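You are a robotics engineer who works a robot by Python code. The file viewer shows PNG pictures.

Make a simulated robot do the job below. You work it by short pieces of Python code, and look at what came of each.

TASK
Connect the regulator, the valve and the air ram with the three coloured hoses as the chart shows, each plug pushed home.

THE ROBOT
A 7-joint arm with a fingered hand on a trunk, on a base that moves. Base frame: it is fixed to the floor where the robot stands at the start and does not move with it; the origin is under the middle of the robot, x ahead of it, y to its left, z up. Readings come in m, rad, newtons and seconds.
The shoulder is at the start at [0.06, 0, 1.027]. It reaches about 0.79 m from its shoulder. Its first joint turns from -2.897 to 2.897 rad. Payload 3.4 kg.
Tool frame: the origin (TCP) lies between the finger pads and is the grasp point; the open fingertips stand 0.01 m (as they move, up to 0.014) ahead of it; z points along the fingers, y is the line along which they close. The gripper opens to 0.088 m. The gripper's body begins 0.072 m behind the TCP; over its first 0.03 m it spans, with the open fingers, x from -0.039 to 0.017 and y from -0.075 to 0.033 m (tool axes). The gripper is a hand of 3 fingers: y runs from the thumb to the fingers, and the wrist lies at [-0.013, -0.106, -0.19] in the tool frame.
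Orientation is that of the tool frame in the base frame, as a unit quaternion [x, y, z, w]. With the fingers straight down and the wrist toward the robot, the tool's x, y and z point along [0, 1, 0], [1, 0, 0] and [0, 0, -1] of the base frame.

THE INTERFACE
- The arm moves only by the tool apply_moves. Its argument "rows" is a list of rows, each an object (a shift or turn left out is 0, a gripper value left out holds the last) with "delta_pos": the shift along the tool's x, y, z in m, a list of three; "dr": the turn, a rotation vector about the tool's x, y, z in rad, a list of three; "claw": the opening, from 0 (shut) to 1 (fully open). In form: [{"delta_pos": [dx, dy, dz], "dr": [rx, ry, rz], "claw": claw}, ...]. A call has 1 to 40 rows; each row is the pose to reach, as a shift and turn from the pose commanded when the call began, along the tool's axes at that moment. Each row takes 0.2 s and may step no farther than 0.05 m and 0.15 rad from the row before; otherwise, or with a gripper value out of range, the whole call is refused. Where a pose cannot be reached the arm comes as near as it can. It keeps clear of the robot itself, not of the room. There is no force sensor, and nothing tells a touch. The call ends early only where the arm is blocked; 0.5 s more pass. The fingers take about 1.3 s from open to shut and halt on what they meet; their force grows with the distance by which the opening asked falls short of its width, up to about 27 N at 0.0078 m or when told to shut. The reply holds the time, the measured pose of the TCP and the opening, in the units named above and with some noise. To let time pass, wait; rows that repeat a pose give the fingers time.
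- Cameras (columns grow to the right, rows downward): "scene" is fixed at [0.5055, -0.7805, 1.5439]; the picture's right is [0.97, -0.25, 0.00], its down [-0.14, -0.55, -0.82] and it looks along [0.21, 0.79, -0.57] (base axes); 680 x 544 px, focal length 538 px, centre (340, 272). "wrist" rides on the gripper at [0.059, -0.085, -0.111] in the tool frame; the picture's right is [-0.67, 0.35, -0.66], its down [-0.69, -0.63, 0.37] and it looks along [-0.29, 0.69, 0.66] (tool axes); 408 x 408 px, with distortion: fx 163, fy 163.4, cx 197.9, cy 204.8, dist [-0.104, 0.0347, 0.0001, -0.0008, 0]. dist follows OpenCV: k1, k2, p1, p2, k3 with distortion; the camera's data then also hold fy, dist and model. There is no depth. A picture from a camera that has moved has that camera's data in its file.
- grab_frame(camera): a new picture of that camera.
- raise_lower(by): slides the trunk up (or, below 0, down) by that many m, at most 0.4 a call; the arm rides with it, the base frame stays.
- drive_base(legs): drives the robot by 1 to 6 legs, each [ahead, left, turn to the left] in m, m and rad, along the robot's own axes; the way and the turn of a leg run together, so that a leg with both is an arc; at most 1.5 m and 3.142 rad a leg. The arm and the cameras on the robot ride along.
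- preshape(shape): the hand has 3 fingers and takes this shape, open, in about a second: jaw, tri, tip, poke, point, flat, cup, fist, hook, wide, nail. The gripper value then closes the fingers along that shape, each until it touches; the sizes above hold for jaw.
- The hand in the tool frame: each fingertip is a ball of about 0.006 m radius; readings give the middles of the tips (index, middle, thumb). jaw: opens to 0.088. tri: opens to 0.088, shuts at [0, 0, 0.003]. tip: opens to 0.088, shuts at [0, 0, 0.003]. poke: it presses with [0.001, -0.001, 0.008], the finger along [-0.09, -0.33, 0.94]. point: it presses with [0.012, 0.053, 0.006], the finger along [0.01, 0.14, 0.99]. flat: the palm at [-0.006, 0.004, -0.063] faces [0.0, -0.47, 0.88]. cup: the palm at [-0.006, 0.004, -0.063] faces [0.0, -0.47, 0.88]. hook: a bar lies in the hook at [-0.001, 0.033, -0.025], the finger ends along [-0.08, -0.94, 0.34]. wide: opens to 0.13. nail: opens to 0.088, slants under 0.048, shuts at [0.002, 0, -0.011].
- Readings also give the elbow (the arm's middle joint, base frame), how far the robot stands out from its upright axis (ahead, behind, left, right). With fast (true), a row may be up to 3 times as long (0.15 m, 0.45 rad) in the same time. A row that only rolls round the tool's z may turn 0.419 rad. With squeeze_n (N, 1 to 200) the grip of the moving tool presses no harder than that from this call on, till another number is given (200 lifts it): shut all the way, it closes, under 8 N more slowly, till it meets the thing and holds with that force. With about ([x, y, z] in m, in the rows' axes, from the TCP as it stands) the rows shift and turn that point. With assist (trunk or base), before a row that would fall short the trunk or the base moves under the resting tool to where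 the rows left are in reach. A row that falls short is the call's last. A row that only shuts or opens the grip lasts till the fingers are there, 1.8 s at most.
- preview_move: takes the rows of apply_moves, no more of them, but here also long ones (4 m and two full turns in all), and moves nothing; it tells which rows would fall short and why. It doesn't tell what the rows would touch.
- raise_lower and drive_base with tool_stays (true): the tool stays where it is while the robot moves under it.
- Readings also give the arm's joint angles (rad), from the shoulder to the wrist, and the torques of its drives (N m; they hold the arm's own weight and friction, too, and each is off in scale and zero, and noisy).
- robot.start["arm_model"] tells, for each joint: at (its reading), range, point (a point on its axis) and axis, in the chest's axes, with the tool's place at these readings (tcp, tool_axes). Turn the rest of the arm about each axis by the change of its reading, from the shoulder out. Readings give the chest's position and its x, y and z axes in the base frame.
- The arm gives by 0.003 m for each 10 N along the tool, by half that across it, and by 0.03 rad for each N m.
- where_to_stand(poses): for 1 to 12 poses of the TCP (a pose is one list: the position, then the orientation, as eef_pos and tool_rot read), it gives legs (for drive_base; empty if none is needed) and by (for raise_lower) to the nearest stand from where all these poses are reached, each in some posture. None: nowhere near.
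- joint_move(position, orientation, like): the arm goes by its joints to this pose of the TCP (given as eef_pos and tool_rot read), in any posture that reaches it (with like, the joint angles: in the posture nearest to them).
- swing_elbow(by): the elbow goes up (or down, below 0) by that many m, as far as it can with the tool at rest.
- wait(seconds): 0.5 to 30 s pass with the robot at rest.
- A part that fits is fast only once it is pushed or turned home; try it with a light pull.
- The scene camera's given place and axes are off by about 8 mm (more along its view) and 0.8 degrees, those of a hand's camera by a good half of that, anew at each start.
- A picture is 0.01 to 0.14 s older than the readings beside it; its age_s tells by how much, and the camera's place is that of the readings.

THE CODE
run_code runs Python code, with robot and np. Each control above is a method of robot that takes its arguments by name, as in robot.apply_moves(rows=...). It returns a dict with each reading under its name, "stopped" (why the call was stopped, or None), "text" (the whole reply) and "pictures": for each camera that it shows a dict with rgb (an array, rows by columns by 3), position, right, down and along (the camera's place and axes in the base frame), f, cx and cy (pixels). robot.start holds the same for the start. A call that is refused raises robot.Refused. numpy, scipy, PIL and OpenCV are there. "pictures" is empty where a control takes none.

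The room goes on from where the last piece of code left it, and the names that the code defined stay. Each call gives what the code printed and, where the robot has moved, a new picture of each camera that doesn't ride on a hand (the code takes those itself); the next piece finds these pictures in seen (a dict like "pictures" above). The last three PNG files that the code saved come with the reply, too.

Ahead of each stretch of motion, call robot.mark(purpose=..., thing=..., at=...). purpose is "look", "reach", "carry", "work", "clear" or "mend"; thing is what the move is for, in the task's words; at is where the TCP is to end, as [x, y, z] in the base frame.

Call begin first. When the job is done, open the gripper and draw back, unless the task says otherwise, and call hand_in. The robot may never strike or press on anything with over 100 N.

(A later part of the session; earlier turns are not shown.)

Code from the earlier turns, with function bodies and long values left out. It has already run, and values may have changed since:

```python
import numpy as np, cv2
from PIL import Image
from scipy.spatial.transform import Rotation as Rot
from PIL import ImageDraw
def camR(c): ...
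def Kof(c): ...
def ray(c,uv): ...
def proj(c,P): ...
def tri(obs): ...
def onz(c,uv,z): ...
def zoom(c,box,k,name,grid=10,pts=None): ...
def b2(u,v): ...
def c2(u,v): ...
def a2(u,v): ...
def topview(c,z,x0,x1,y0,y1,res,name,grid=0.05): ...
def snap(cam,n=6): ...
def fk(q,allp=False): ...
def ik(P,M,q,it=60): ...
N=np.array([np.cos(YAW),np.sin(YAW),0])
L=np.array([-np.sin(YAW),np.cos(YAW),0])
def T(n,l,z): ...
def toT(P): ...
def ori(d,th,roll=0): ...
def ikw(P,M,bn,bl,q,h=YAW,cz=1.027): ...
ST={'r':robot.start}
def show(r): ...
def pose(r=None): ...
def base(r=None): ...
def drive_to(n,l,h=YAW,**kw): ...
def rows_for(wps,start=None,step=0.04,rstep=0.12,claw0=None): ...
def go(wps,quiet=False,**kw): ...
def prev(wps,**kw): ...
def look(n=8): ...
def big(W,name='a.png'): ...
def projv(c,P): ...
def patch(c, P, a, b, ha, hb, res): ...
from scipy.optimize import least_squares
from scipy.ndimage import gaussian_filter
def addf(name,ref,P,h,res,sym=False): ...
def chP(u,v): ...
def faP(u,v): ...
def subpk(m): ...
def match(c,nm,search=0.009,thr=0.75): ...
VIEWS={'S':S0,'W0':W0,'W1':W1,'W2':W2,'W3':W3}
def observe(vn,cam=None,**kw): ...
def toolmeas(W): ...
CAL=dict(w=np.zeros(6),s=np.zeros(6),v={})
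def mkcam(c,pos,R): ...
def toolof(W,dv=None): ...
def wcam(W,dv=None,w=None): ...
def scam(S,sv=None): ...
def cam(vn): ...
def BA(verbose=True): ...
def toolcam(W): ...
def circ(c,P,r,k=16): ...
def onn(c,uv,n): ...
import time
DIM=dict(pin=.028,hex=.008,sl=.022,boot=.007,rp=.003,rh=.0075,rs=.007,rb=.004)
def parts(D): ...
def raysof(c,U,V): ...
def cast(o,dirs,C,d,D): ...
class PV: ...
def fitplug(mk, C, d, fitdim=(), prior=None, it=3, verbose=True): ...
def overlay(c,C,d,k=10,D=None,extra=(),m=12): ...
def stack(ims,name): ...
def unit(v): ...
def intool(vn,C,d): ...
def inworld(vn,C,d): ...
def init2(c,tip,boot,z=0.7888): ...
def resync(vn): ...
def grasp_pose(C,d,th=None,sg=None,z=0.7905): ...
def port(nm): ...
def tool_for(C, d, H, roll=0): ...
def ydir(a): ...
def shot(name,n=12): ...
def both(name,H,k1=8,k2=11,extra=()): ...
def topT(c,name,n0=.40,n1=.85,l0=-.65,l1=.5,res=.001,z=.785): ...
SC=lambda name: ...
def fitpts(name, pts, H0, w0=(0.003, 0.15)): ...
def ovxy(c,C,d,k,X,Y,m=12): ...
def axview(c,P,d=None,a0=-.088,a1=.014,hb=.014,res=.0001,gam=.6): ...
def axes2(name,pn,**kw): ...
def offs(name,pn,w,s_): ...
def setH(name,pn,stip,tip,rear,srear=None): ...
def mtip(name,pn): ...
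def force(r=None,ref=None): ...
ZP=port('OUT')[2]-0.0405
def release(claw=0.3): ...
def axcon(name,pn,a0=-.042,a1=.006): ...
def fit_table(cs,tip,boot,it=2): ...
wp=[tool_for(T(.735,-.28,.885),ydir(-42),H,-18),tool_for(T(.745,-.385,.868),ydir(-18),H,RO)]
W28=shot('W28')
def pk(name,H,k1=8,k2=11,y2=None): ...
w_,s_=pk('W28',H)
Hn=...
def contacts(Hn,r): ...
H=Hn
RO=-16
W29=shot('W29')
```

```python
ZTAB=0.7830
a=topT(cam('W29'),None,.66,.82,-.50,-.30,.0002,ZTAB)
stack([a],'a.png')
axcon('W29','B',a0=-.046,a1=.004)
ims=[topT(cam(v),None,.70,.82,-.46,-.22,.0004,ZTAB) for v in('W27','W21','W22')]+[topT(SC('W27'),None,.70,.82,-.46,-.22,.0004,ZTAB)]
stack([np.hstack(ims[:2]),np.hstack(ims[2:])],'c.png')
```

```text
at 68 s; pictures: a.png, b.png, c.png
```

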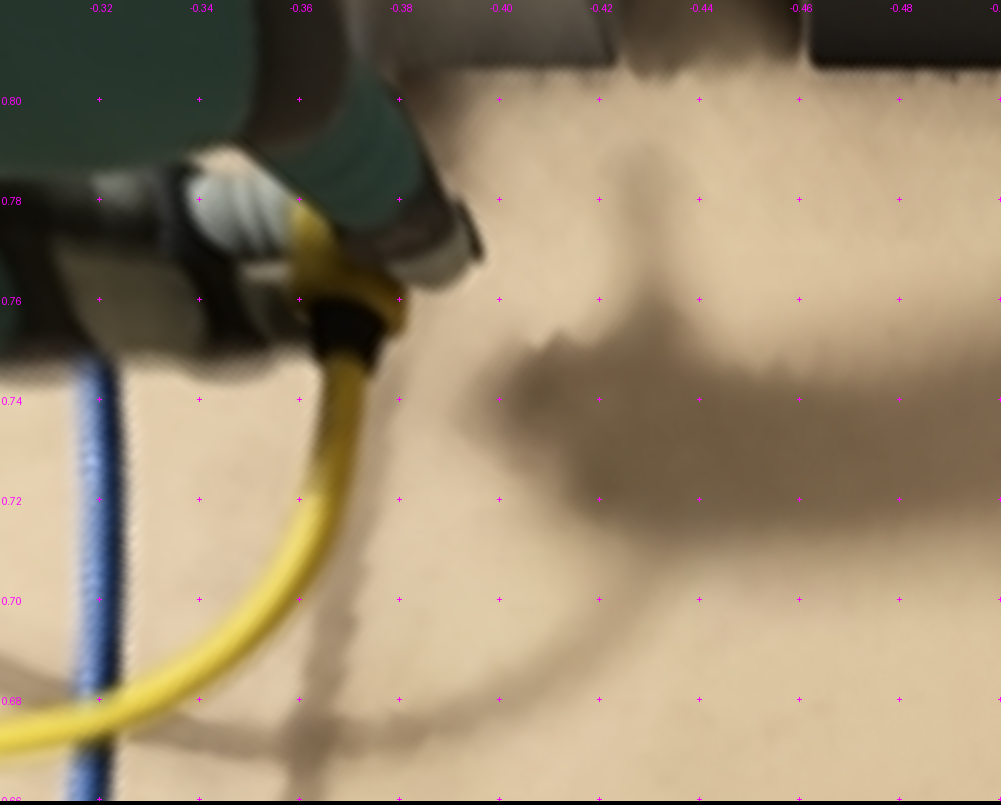

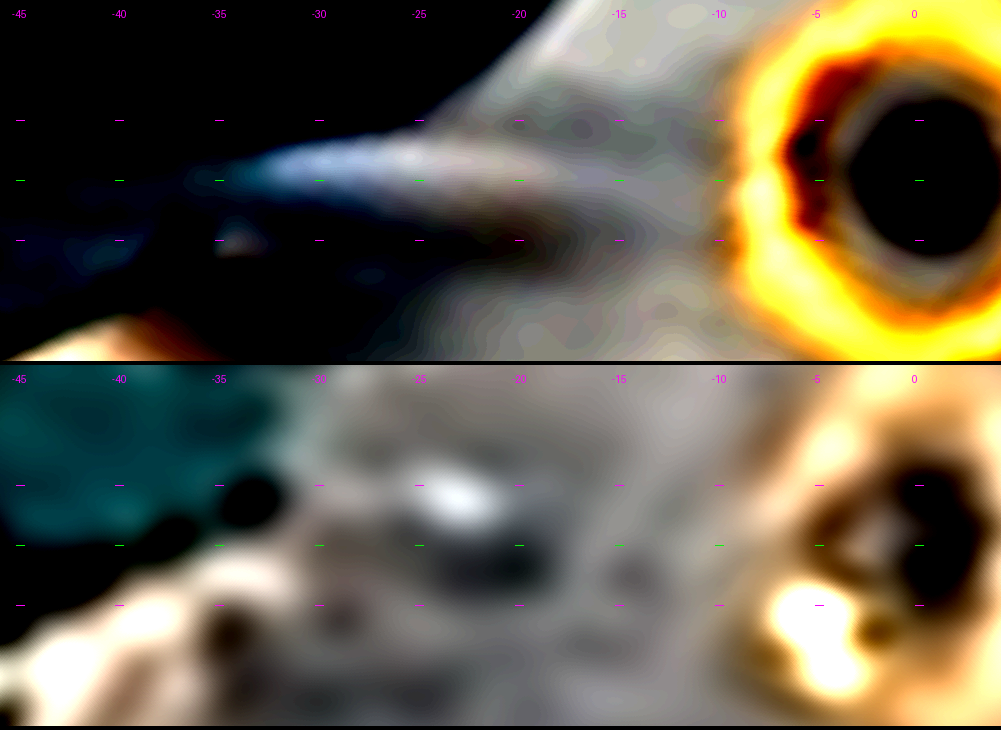

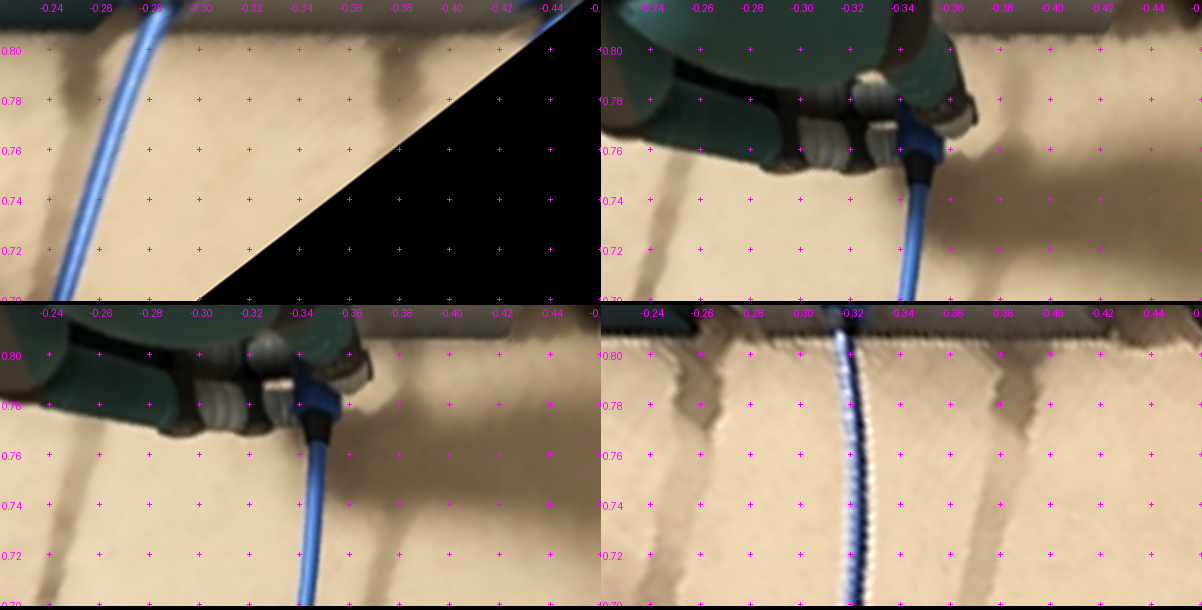

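```python
def reshot(name,src,n=16):
    W=snap('wrist',n);S=snap('scene',6);W['pose']=VIEWS[src]['pose'];W['r']=VIEWS[src]['r'];W['S']=S;VIEWS[name]=W
    observe(name,cam(name),search=0.004);BA(0);return W
W30=reshot('W30','W29');print(W30['position']-W29['position'])
axes2('W30','B');axcon('W30','B',a0=-.046,a1=.004)
P,M=toolof(W30,CAL['v']['W30']);c=SC('W30')
zoom(c,(390,315,455,370),14,'c.png',pts=sum([circ(c,P+M@np.array(f),.006) for f in W30['r']['fingertips']],[]))
```

```text
W30 4 ['B', 'lP', 'lB', 'PUSH']
[-0.001   0.0006  0.0016]
w down [ 0.     -0.8769 -0.4806] s down [-0.     -0.8114 -0.5845]
at 68 s; pictures: a.png, b.png, c.png
```

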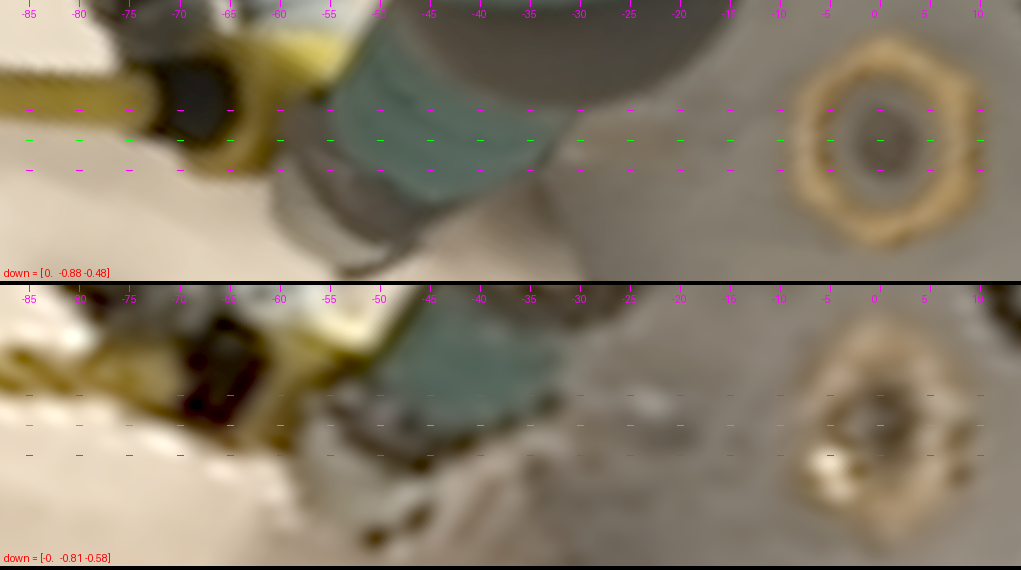

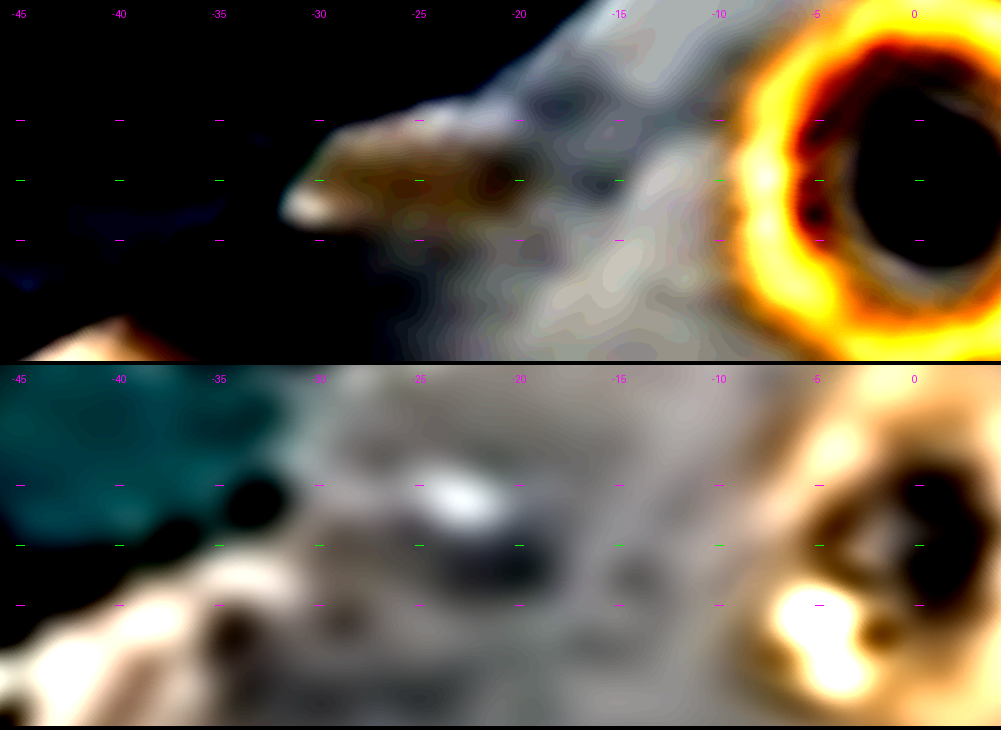

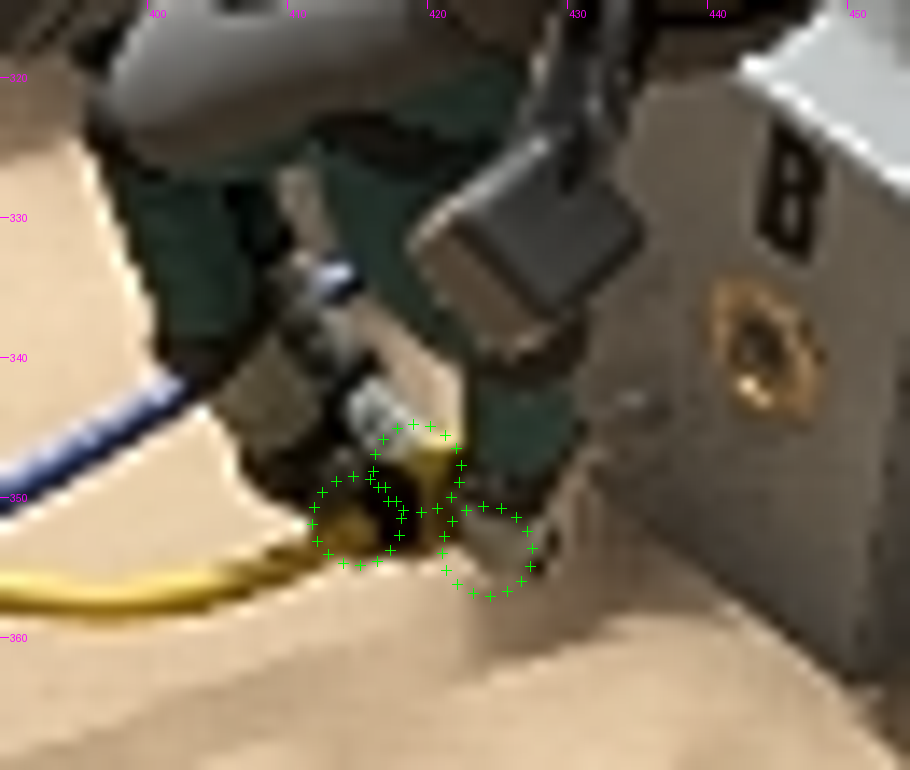

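```python
print(W29['r']['chest position'],W28['r']['chest position'],W29['r']['trunk travel left (down, up)'],CAL['v']['W30']*1000)
stack([topT(cam('W30'),None,.66,.82,-.50,-.30,.0002,ZTAB)],'a.png')
ims=[np.array(Image.fromarray((255*(W['rgb'][195:295,160:250]/255.)**.6).astype('u1')).resize((450,500),Image.BICUBIC)) for W in(W28,W29,W30)]
stack([np.hstack(ims)],'b.png')
big(W30,'c.png')
```

```text
[0.3135, -0.3321, 0.9076] [0.3134, -0.332, 0.9076] [-0.38, 0.21] [ 0.623   0.3427  0.0029 -0.314  -0.4089  0.3477]
at 68 s; pictures: a.png, b.png, c.png
```

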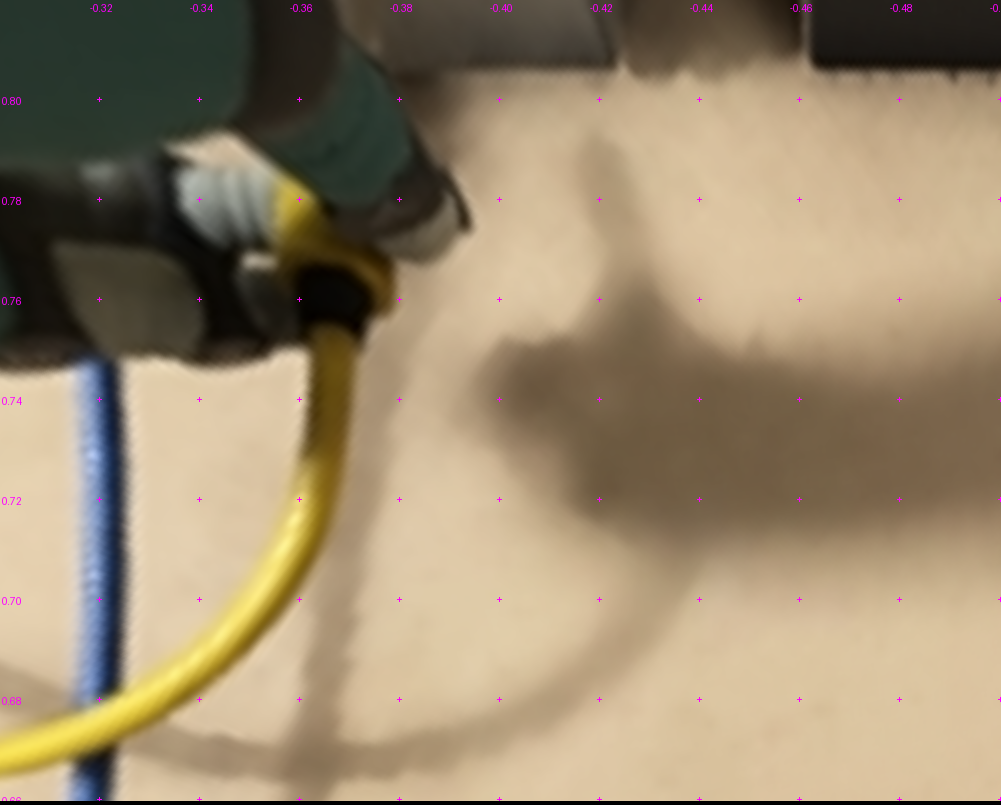

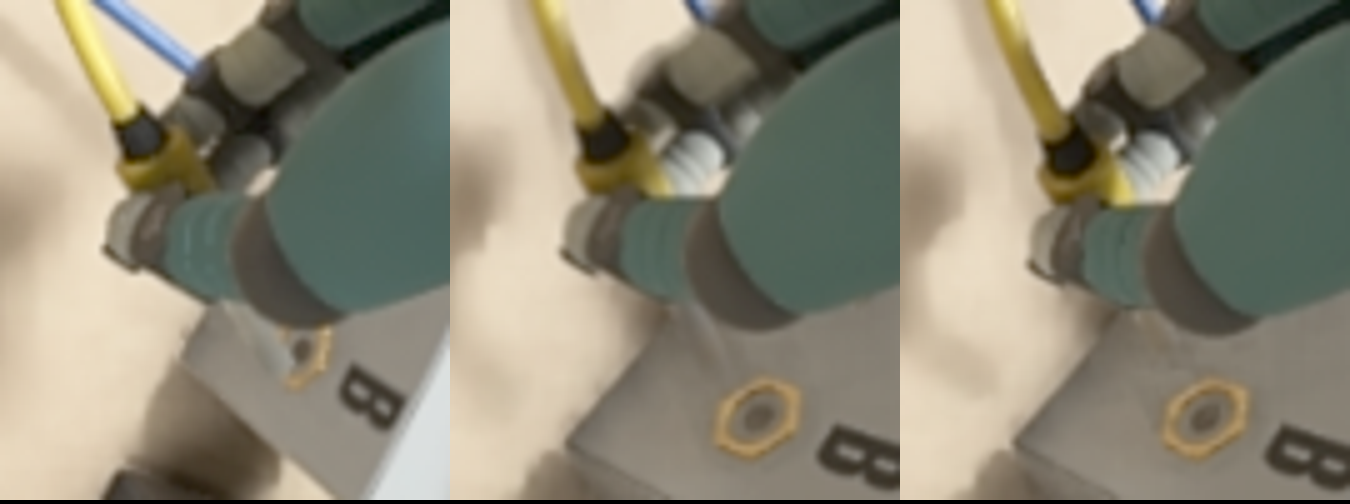

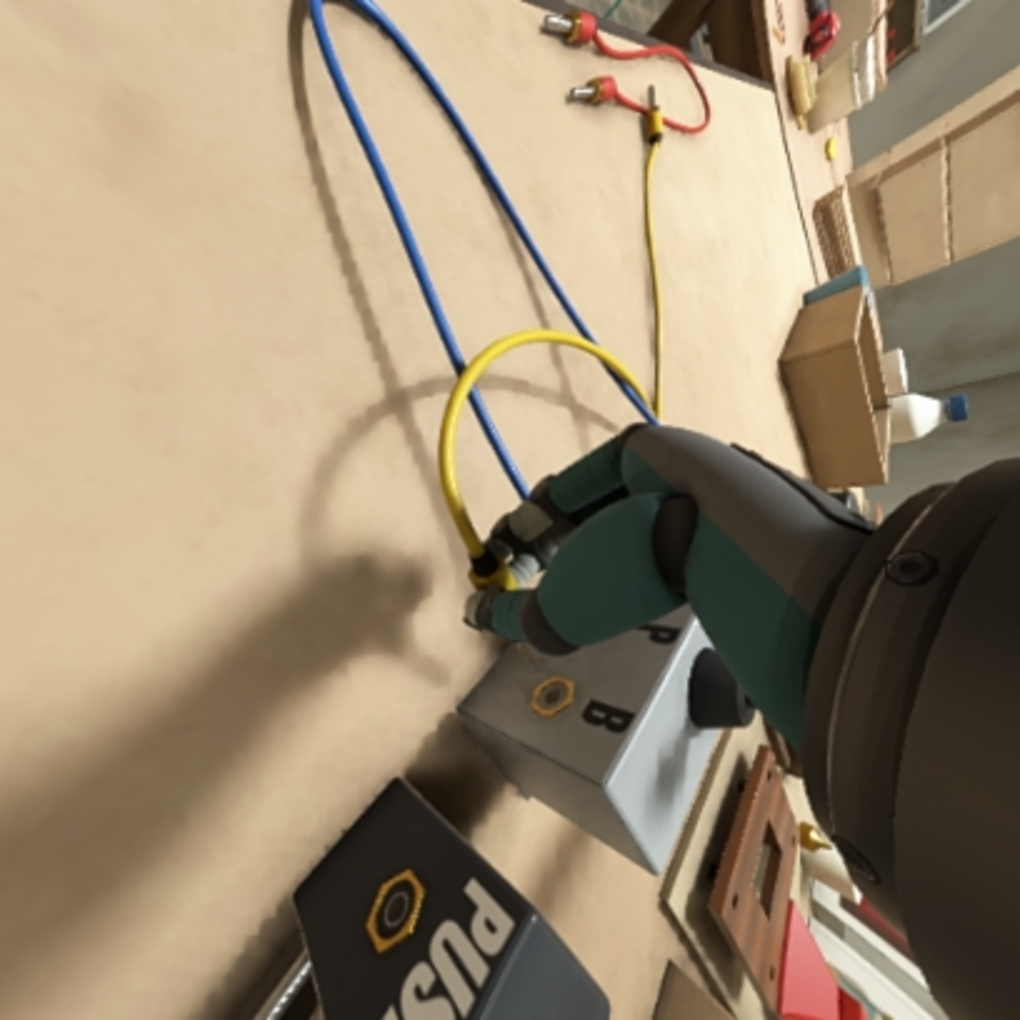

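```python
def shadow(P): 
    k=0.65+0.012*(-0.3538-P@L)/0.0472
    return np.array([P@N,P@L-k*(P[2]-ZTAB)])
def fit2(name,pts,sh,H0,lat=(),pn=None):
    P,M=toolof(VIEWS[name],CAL['v'][name]);cs={'s':SC(name),'w':cam(name)}
    def un(x): return H0[0]+x[:3],unit(H0[1]+np.array([0,x[3],x[4]]))
    def f(x):
        C,d=un(x);C=P+M@C;d=M@d
        o=[(projv(cs[c],C+d*s_)-np.array(uv))/sg for c,s_,uv,sg in pts]
        o+=[(shadow(C+d*s_)-np.array(nl))/np.array(sg) for s_,nl,sg in sh]
        return np.concatenate(o+[x[:3]/.005,x[3:]/.4])
    sol=least_squares(f,np.zeros(5),x_scale=[1e-3]*3+[.03]*2);print('res',sol.fun.round(1));return un(sol.x)
Hn=fit2('W30',[('w',-.037,(191.9,222.5),.6),('w',-.03,(194.9,228.5),.6),('w',.028,(215.1,264.9),1.2)],[(.027,(.7905,-.4195),(.002,.0006)),(.003,(.768,-.4265),(.01,.0007))],H)
print(Hn);H=Hn;mtip('W30','B');both('W30',H)
```

```text
res [-0.   0.5  0.  -0.5 -0.2 -0.8  0.7 -0.4  0.1  0.1 -0.8  0.6  0.2  0.5  0.5]
(array([-0.0236, -0.0004,  0.0074]), array([-0.9203,  0.0205,  0.3908]))
model tip [-11.7749   6.4437  -6.688 ] [ 0.9623  0.1169 -0.2454]
at 68 s; pictures: b.png
```

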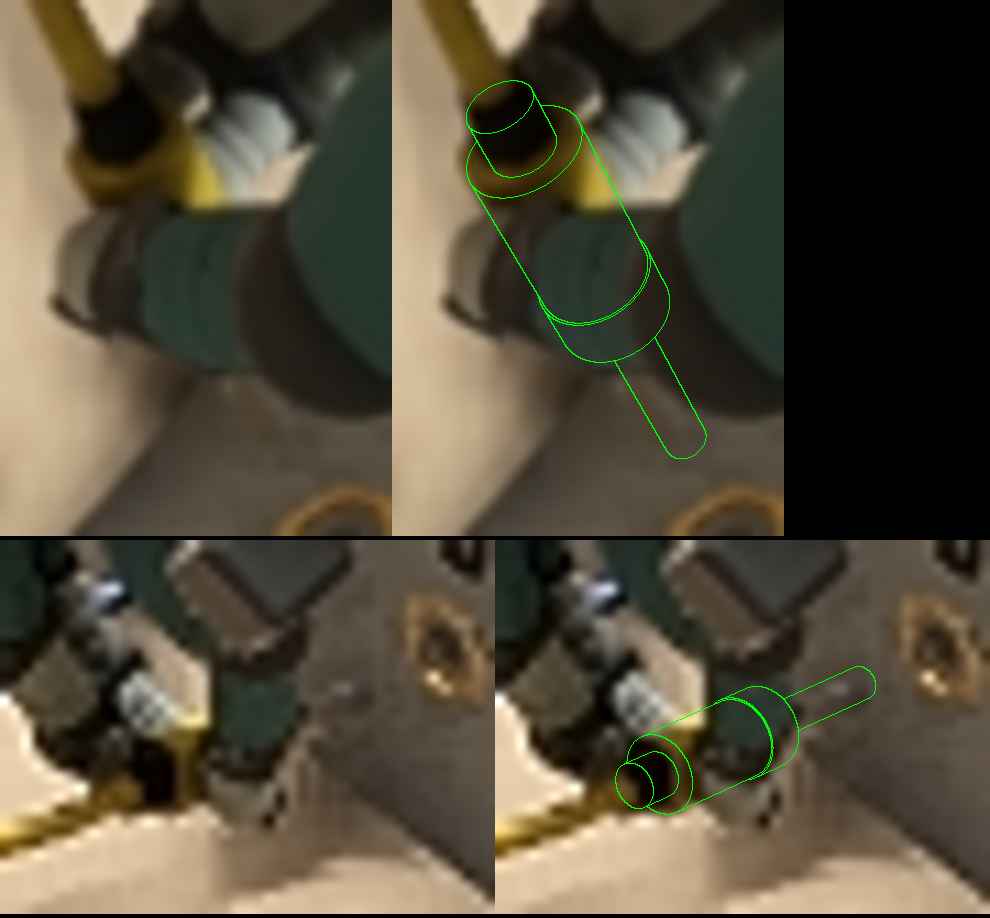

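```python
def shot(name,n=12):
    W=look(n)
    for _ in range(4):
        time.sleep(.7);W2_=look(n)
        dd=np.abs(gaussian_filter(W2_['rgb'][190:290,160:240].astype(float)-W['rgb'][190:290,160:240],(1,1,0))).max();W=W2_
        if dd<14:break
        print(' still moving',round(dd))
    W['S']=snap('scene',6);W['cmd']=ST['cmd'];VIEWS[name]=W
    observe(name,cam(name),search=0.004);BA(0)
    P,M=toolof(W,CAL['v'][name])
    print(' off mm',toT(P-ST['cmd'][0])*1000,'rot',toT(Rot.from_matrix(M@ST['cmd'][1].T).as_rotvec()),'tips',W['r']['fingertips'],'tq',W['r']['joint torques'])
    return W
def shview(name,pn,fn='c.png',c=None):
    p=port(pn);l=shadow(p)[1];res=.0001
    im=patch(c or cam(name),T(p@N-.04,l,ZTAB),N,-L,.048,.02,res).astype(float).mean(2)
    roi=im[100:300,500:850];lo,hi=np.percentile(roi,[1,99]);im=np.clip((im-lo+25)/(hi-lo+35),0,1)*255
    im=Image.fromarray(np.dstack([im]*3).astype('u1'));D=ImageDraw.Draw(im)
    for s_ in np.arange(-.085,.008,.005):
        x=(s_+.088)/res
        for o in(-.003,0,.003): D.line([x-3,200+o/res,x+3,200+o/res],fill=(0,255,0) if o==0 else (255,0,255))
        D.text((x-8,8),'%d'%round(s_*1000),fill=(255,0,255))
    D.text((4,380),'down = -L',fill=(255,0,0));im.save(fn)
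resync('W29');RO=-16
go([tool_for(port('B')-N*.039,N,H,RO)],step=0.01,rstep=0.06)
W31=shot('W31');axes2('W31','B');axcon('W31','B',a0=-.046,a1=.004);shview('W31','B');mtip('W31','B');contacts(H,W31['r'])
```

```text
t 69.2 stop None TCP(T) [ 0.7422 -0.3995  0.8268] gap 0.0084 q [ 0.5   0.53  0.58  1.52  0.15  0.84 -1.85] base [0.3174, -0.3375, 0.373]
  err(T) mm [ 0.1876 -0.9813 -0.9662] rot [0.0008 0.0013 0.0001] rows 5
W31 2 ['lB', 'PUSH']
 off mm [-0.7577 -0.2093  0.0168] rot [-0.0001  0.0022  0.0011] tips [[0.0051, 0.0091, 0.0024], [-0.0093, 0.0104, 0.0037], [-0.0012, -0.0107, 0.0018]] tq [0.39, -9.23, 2.05, -4.16, 0.37, -0.21, -0.06]
w down [ 0.     -0.8479 -0.5302] s down [ 0.     -0.8114 -0.5846]
model tip [-10.878   -0.0811   0.1222] [ 1.      0.0011 -0.0022]
s -28.1 dist 12.1 angle(+ = tip beyond the axis) 31
s -14.3 dist 11.4 angle(+ = tip beyond the axis) 10
s -23.0 dist 10.4 angle(+ = tip beyond the axis) 19
at 69 s; pictures: scene, a.png, b.png, c.png
```

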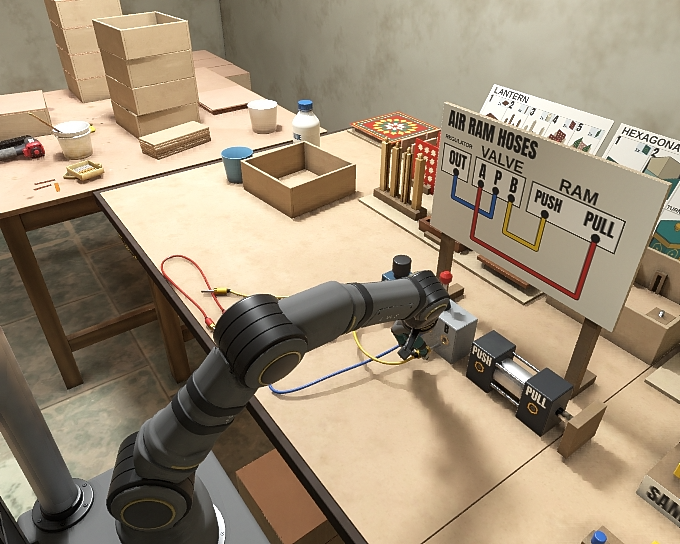

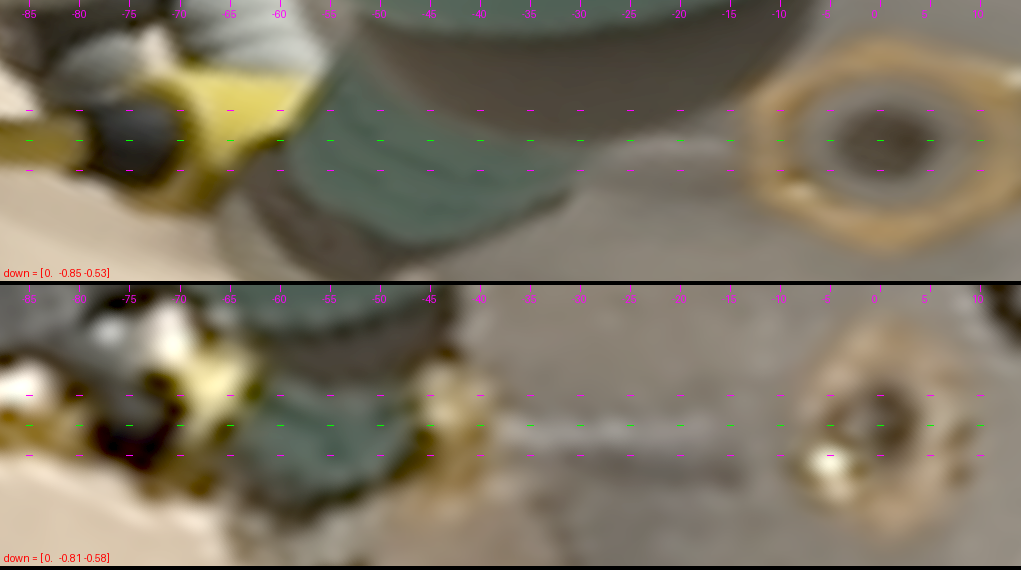

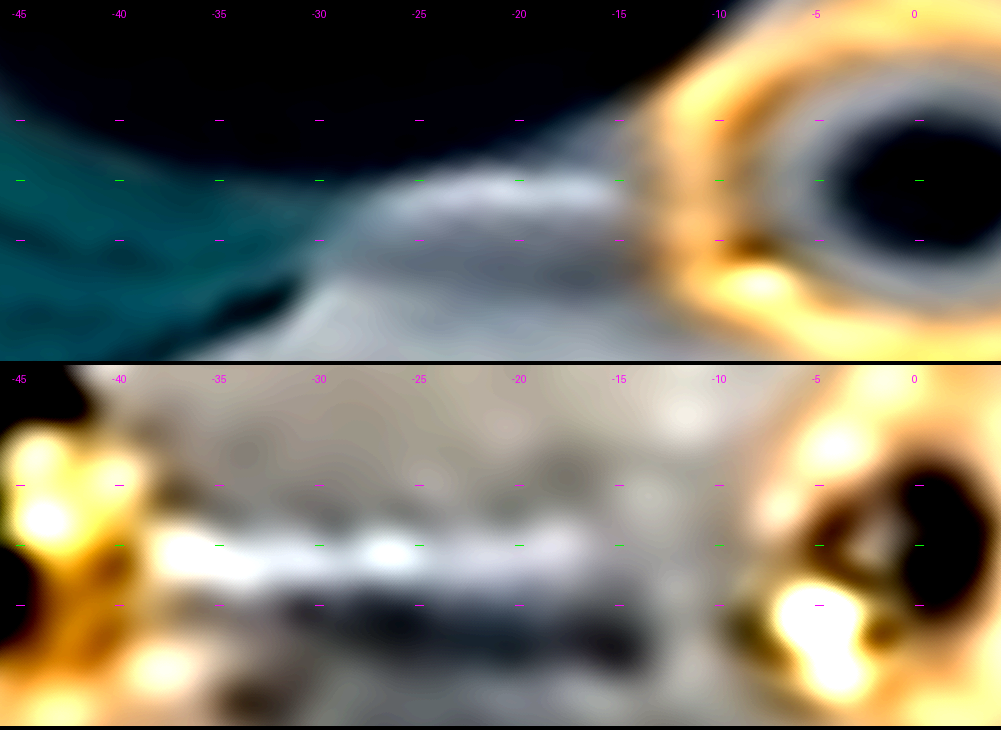

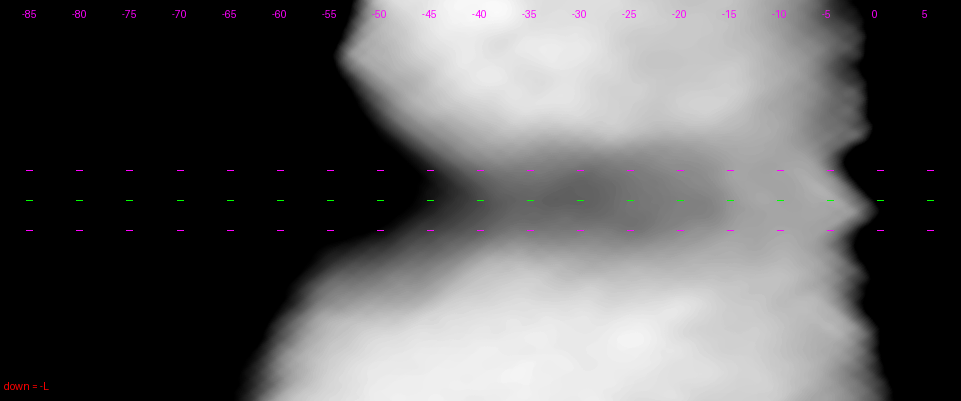

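```python
def setH2(name,pn,stip,tip,rear):
    t=port(pn)+T(stip,*tip)/1000;r_=port(pn)+T(stip-60,*rear)/1000
    d=unit(t-r_);return intool(name,t-d*DIM['pin'],d)
H=setH2('W31','B',-12,(-1.47,-1.77),(0.4,-1.4));print(H)
resync('W31')
robot.mark(purpose='work',thing='yellow hose plug into valve B',at=list(tool_for(port('B'),N,H,RO)[0]))
bias=T(0,.0003,-.0004)
go([tool_for(port('B')+bias-N*.034,N,H,RO),tool_for(port('B')+bias-N*.022,N,H,RO)],step=0.003)
W32=shot('W32');axes2('W32','B',a0=-.07,a1=.02);mtip('W32','B');print(force(ref=W31['r']));both('W32',H);shview('W32','B')
```

```text
(array([-0.0218, -0.0004,  0.0086]), array([-0.9154, -0.0094,  0.4024]))
t 71.1 stop None TCP(T) [ 0.7614 -0.3973  0.8296] gap 0.0083 q [ 0.46  0.61  0.56  1.4   0.11  0.88 -1.85] base [0.3174, -0.3375, 0.373]
  err(T) mm [1.1219 1.2435 0.7701] rot [-0.0007  0.0009 -0.0008] rows 7
W32 2 ['lB', 'PUSH']
 off mm [0.4469 1.2347 0.7823] rot [-0.      0.0012  0.0005] tips [[0.0051, 0.0091, 0.0024], [-0.0093, 0.0104, 0.0037], [0.0001, -0.0107, 0.0022]] tq [-0.13, -9.19, 1.66, -4.85, 0.16, -0.18, 0.01]
w down [-0.     -0.8465 -0.5324] s down [ 0.     -0.8114 -0.5845]
model tip [7.4912 1.5244 0.2429] [ 1.      0.0005 -0.0012]
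[-0.1793 -0.4383  0.596 ]
at 71 s; pictures: scene, a.png, b.png, c.png
```

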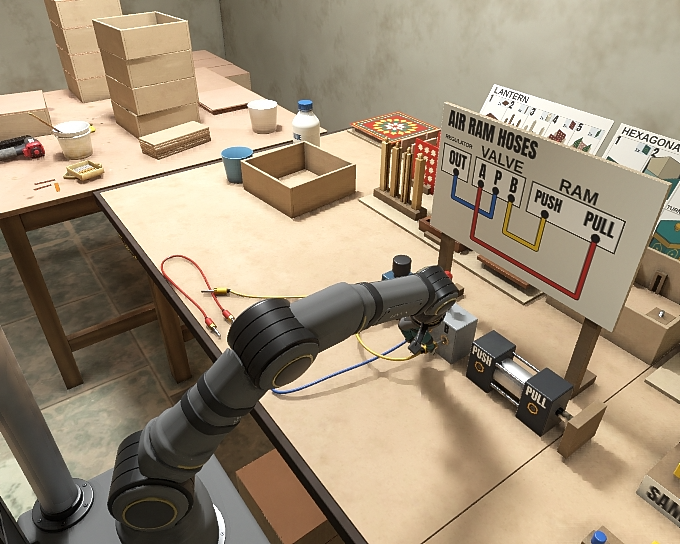

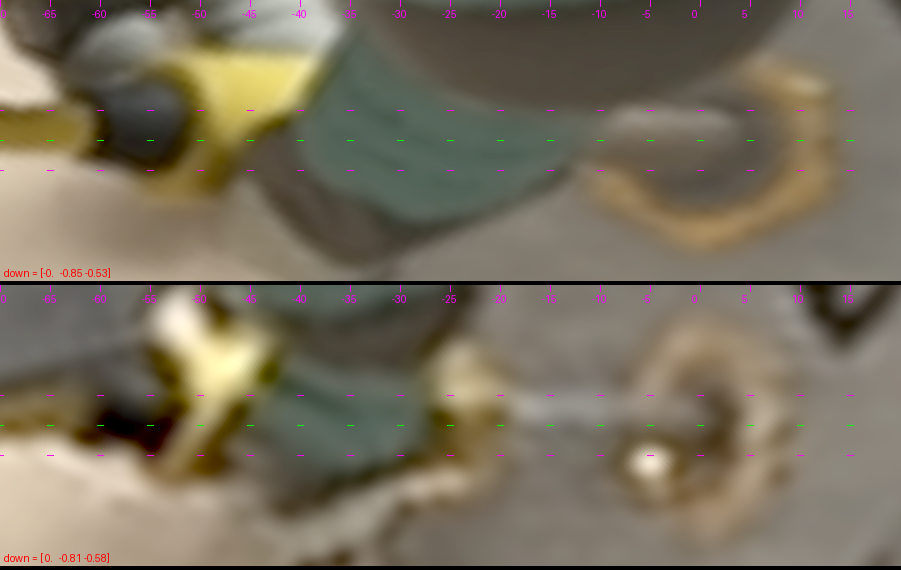

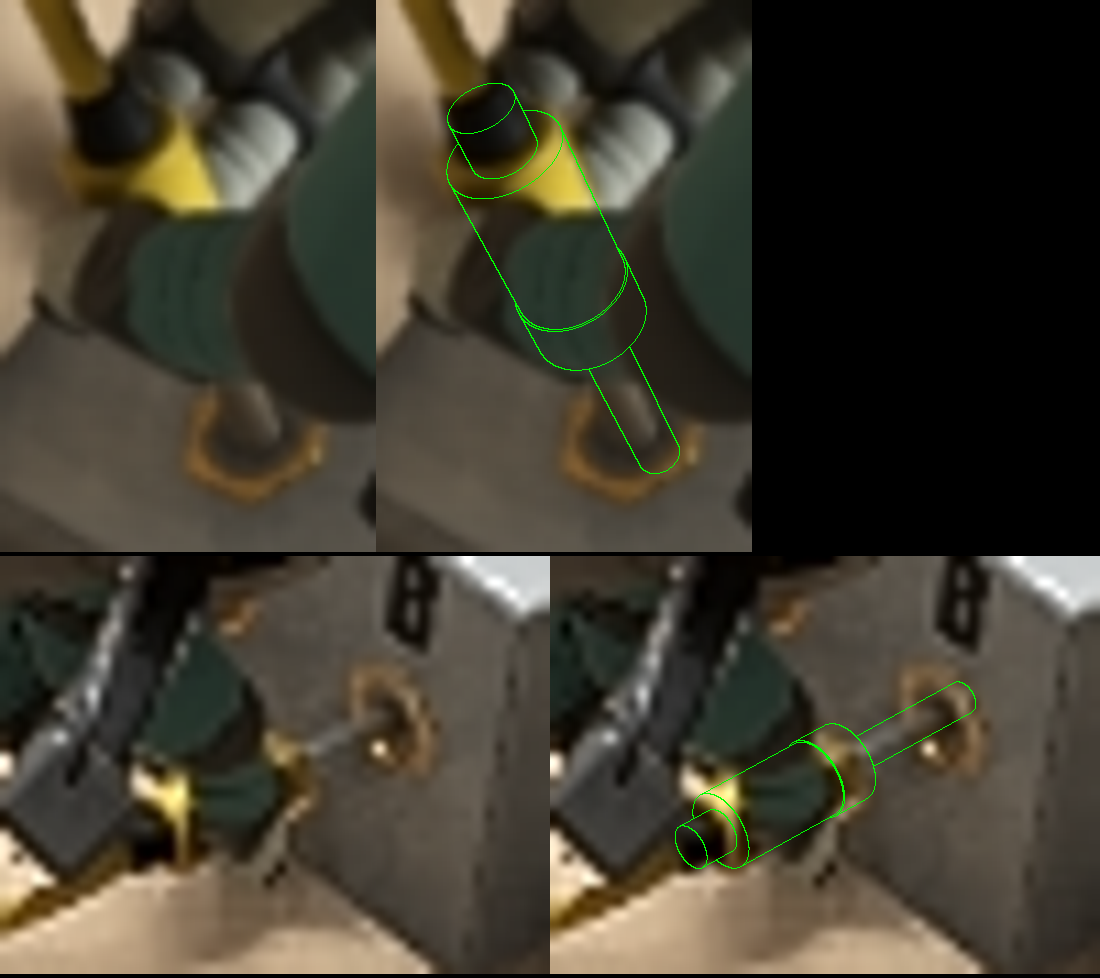

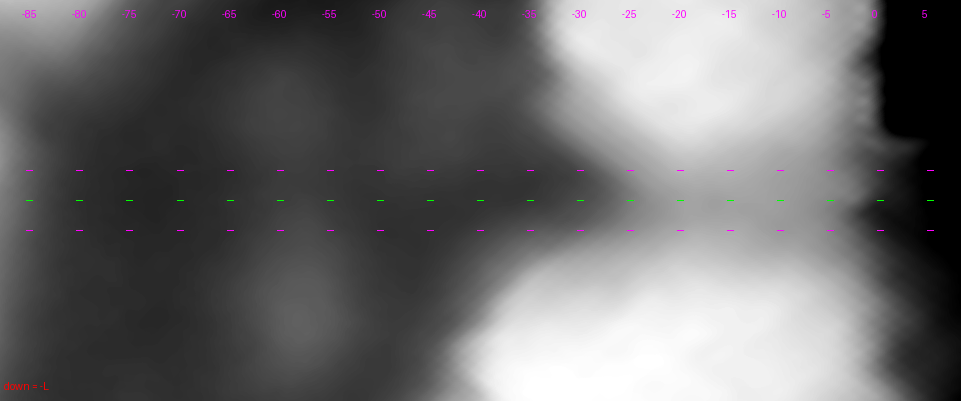

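```python
P,M=ST['cmd']
go([(P+T(.009,-.0012,-.0003),M,0.0,.0045),(P+T(.032,-.0015,-.0006),M,0.0,.003)])
W33=shot('W33');axes2('W33','B',a0=-.06,a1=.02);mtip('W33','B');print(force(ref=W32['r']));zoom(SC('W33'),(390,275,480,375),9,'b.png');big(W33,'c.png')
```

```text
t 73.7 stop None TCP(T) [ 0.7881 -0.4002  0.8281] gap 0.009 q [ 0.39  0.74  0.53  1.2   0.07  0.96 -1.83] base [0.3174, -0.3375, 0.373]
  err(T) mm [-4.2307 -0.1431 -0.1299] rot [0.0016 0.0056 0.0096] rows 11
W33 2 ['lOUT', 'PUSH']
 off mm [-3.9786  1.0774 -0.8905] rot [0.0018 0.0064 0.0105] tips [[0.0028, 0.0081, 0.0025], [-0.0072, 0.0102, 0.0028], [0.0034, -0.0095, 0.0019]] tq [0.76, -11.67, 1.25, -8.88, -0.28, -2.91, -0.27]
w down [-0.     -0.8312 -0.556 ] s down [ 0.     -0.8114 -0.5845]
model tip [34.9925  0.4512 -2.1943] [ 0.9999  0.0105 -0.0064]
[12.2509 -1.575   1.938 ]
at 74 s; pictures: scene, a.png, b.png, c.png
```

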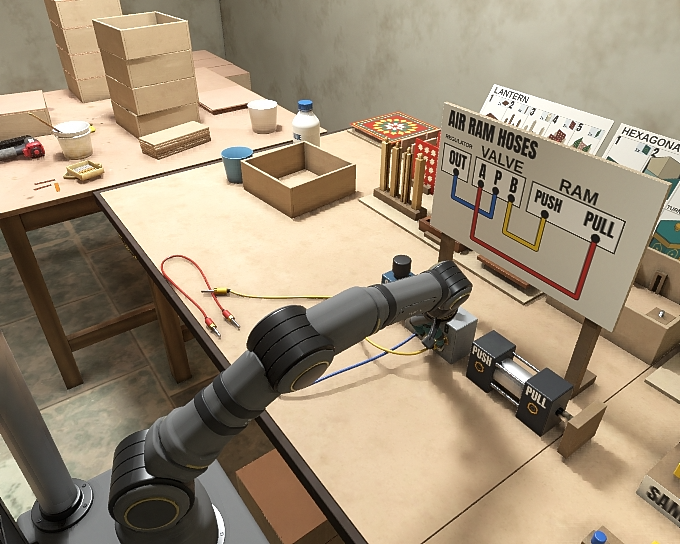

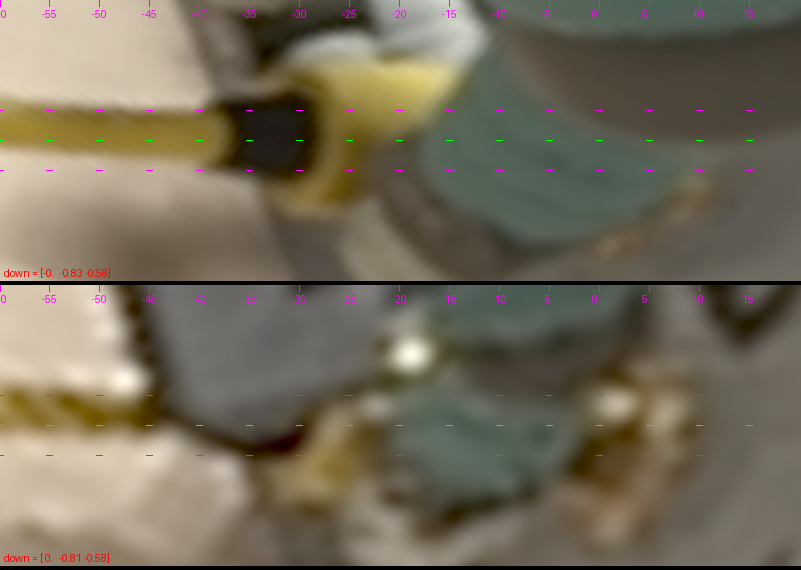

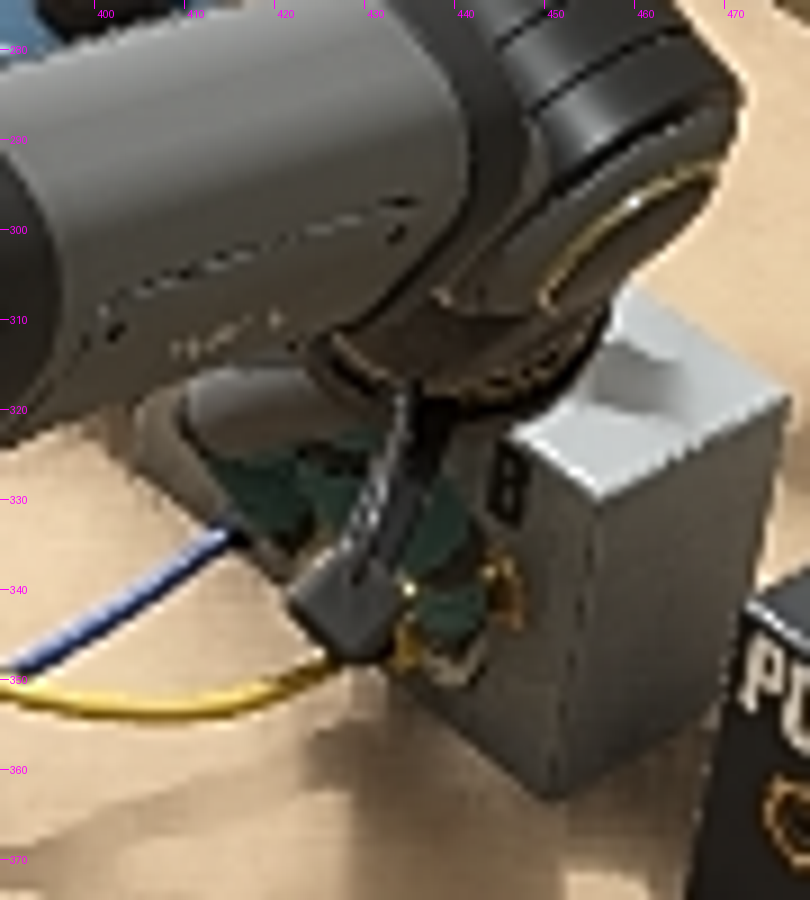

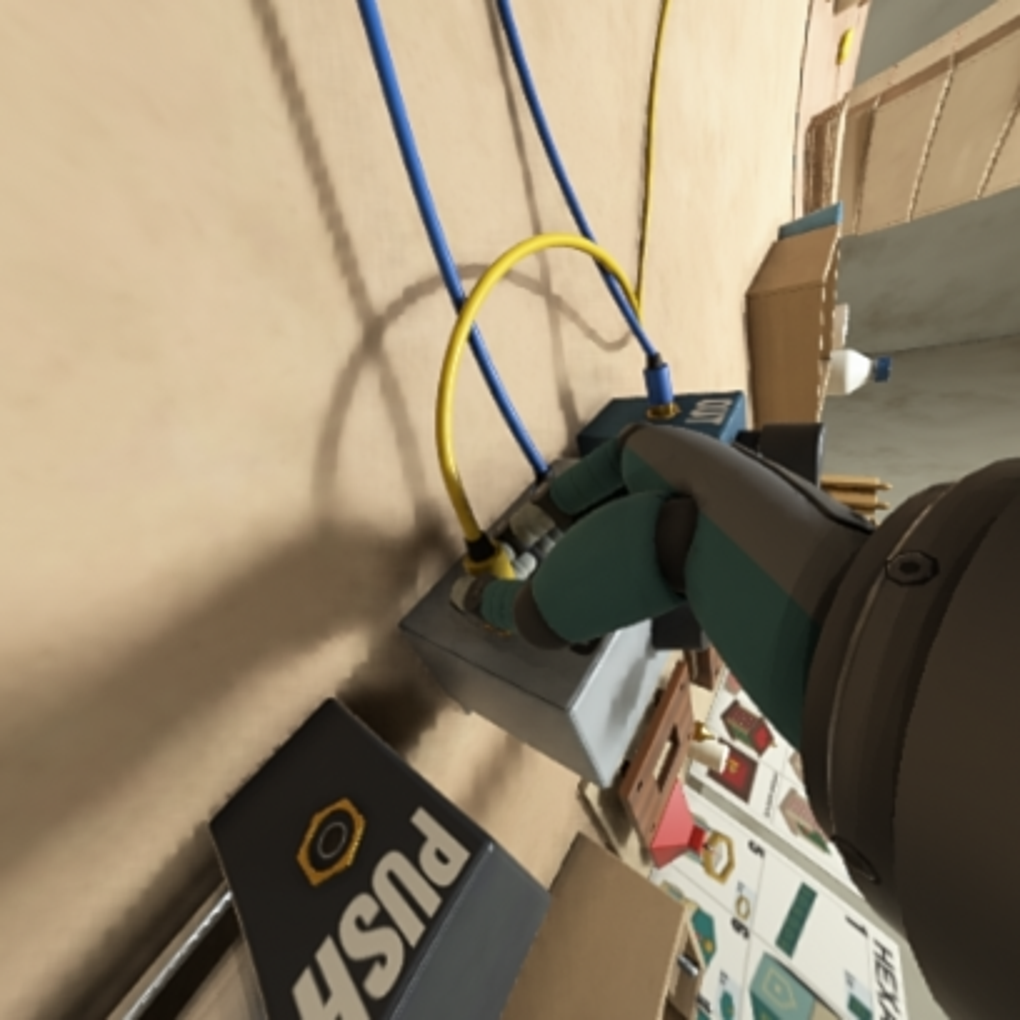

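```python
P,M=ST['cmd']
go([(P+T(.004,0,0),M,0.0,.002)],squeeze_n=27)
W34=shot('W34');axes2('W34','B',a0=-.06,a1=.02);mtip('W34','B');print(force(ref=W32['r']))
```

```text
t 74.5 stop None TCP(T) [ 0.7919 -0.4006  0.8273] gap 0.0084 q [ 0.38  0.75  0.53  1.17  0.06  0.97 -1.83] base [0.3174, -0.3375, 0.373]
  err(T) mm [-4.4187 -0.5421 -0.9299] rot [-0.0003  0.0059  0.0091] rows 2
W34 1 ['lOUT']
 off mm [-4.7515  0.5318 -1.5315] rot [-0.0005  0.0067  0.0093] tips [[0.0054, 0.0075, 0.0024], [-0.0102, 0.0114, 0.003], [0.0052, -0.0079, 0.0007]] tq [0.54, -12.44, 1.81, -9.75, 0.02, -3.41, -0.38]
w down [ 0.     -0.8292 -0.559 ] s down [-0.     -0.8114 -0.5845]
model tip [38.2037 -0.1487 -2.8467] [ 0.9999  0.0093 -0.0067]
[14.3949 -0.6931  3.3909]
at 74 s; pictures: scene, a.png
```

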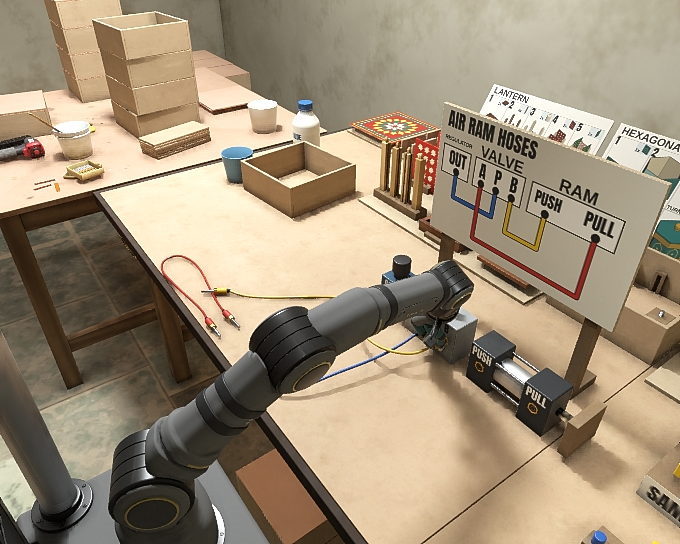

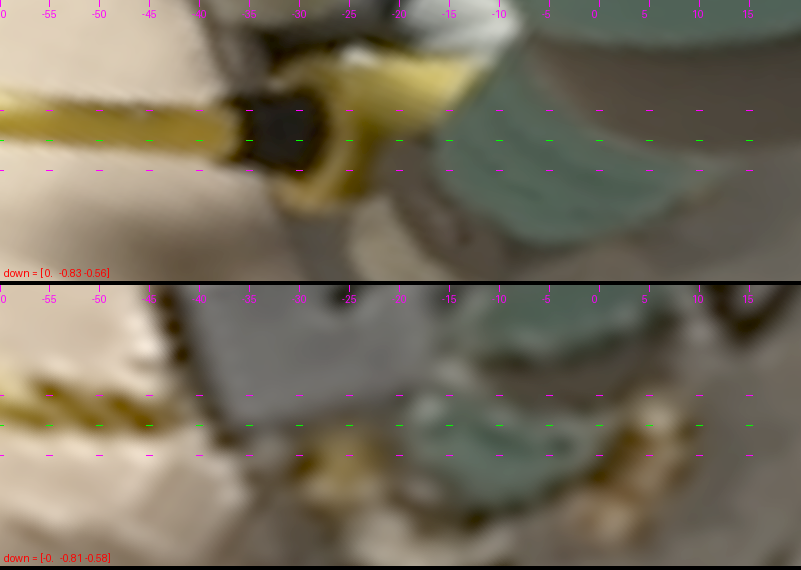

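```python
P,M=ST['cmd']
go([(P+T(-.0105,0,0),M,0.0)],step=0.004)
W35=shot('W35');axes2('W35','B',a0=-.06,a1=.02);mtip('W35','B');print(force(ref=W32['r']))
c=SC('W35');zoom(c,(150,245,350,345),6,'b.png');topT(c,'c.png',.42,.72,-.2,.28,.0004,ZP)
```

```text
t 75.6 stop None TCP(T) [ 0.7899 -0.3997  0.8271] gap 0.0081 q [ 0.4   0.72  0.54  1.22  0.07  0.94 -1.83] base [0.3176, -0.3375, 0.373]
  err(T) mm [ 4.1008  0.4365 -1.1299] rot [-0.0004 -0.0028  0.0042] rows 3
W35 1 ['lOUT']
 off mm [ 3.427   0.7727 -1.9892] rot [-0.0006 -0.0013  0.0037] tips [[0.0044, 0.0079, 0.0027], [-0.0102, 0.0114, 0.003], [0.0031, -0.0079, 0.0012]] tq [0.33, -11.63, 2.21, -4.22, 0.44, 0.21, 0.19]
w down [-0.     -0.829  -0.5592] s down [-0.     -0.8114 -0.5845]
model tip [35.8896 -0.1932 -2.8741] [1.     0.0037 0.0013]
[-3.4089 -0.004   2.9721]
at 76 s; pictures: scene, a.png, b.png, c.png
```

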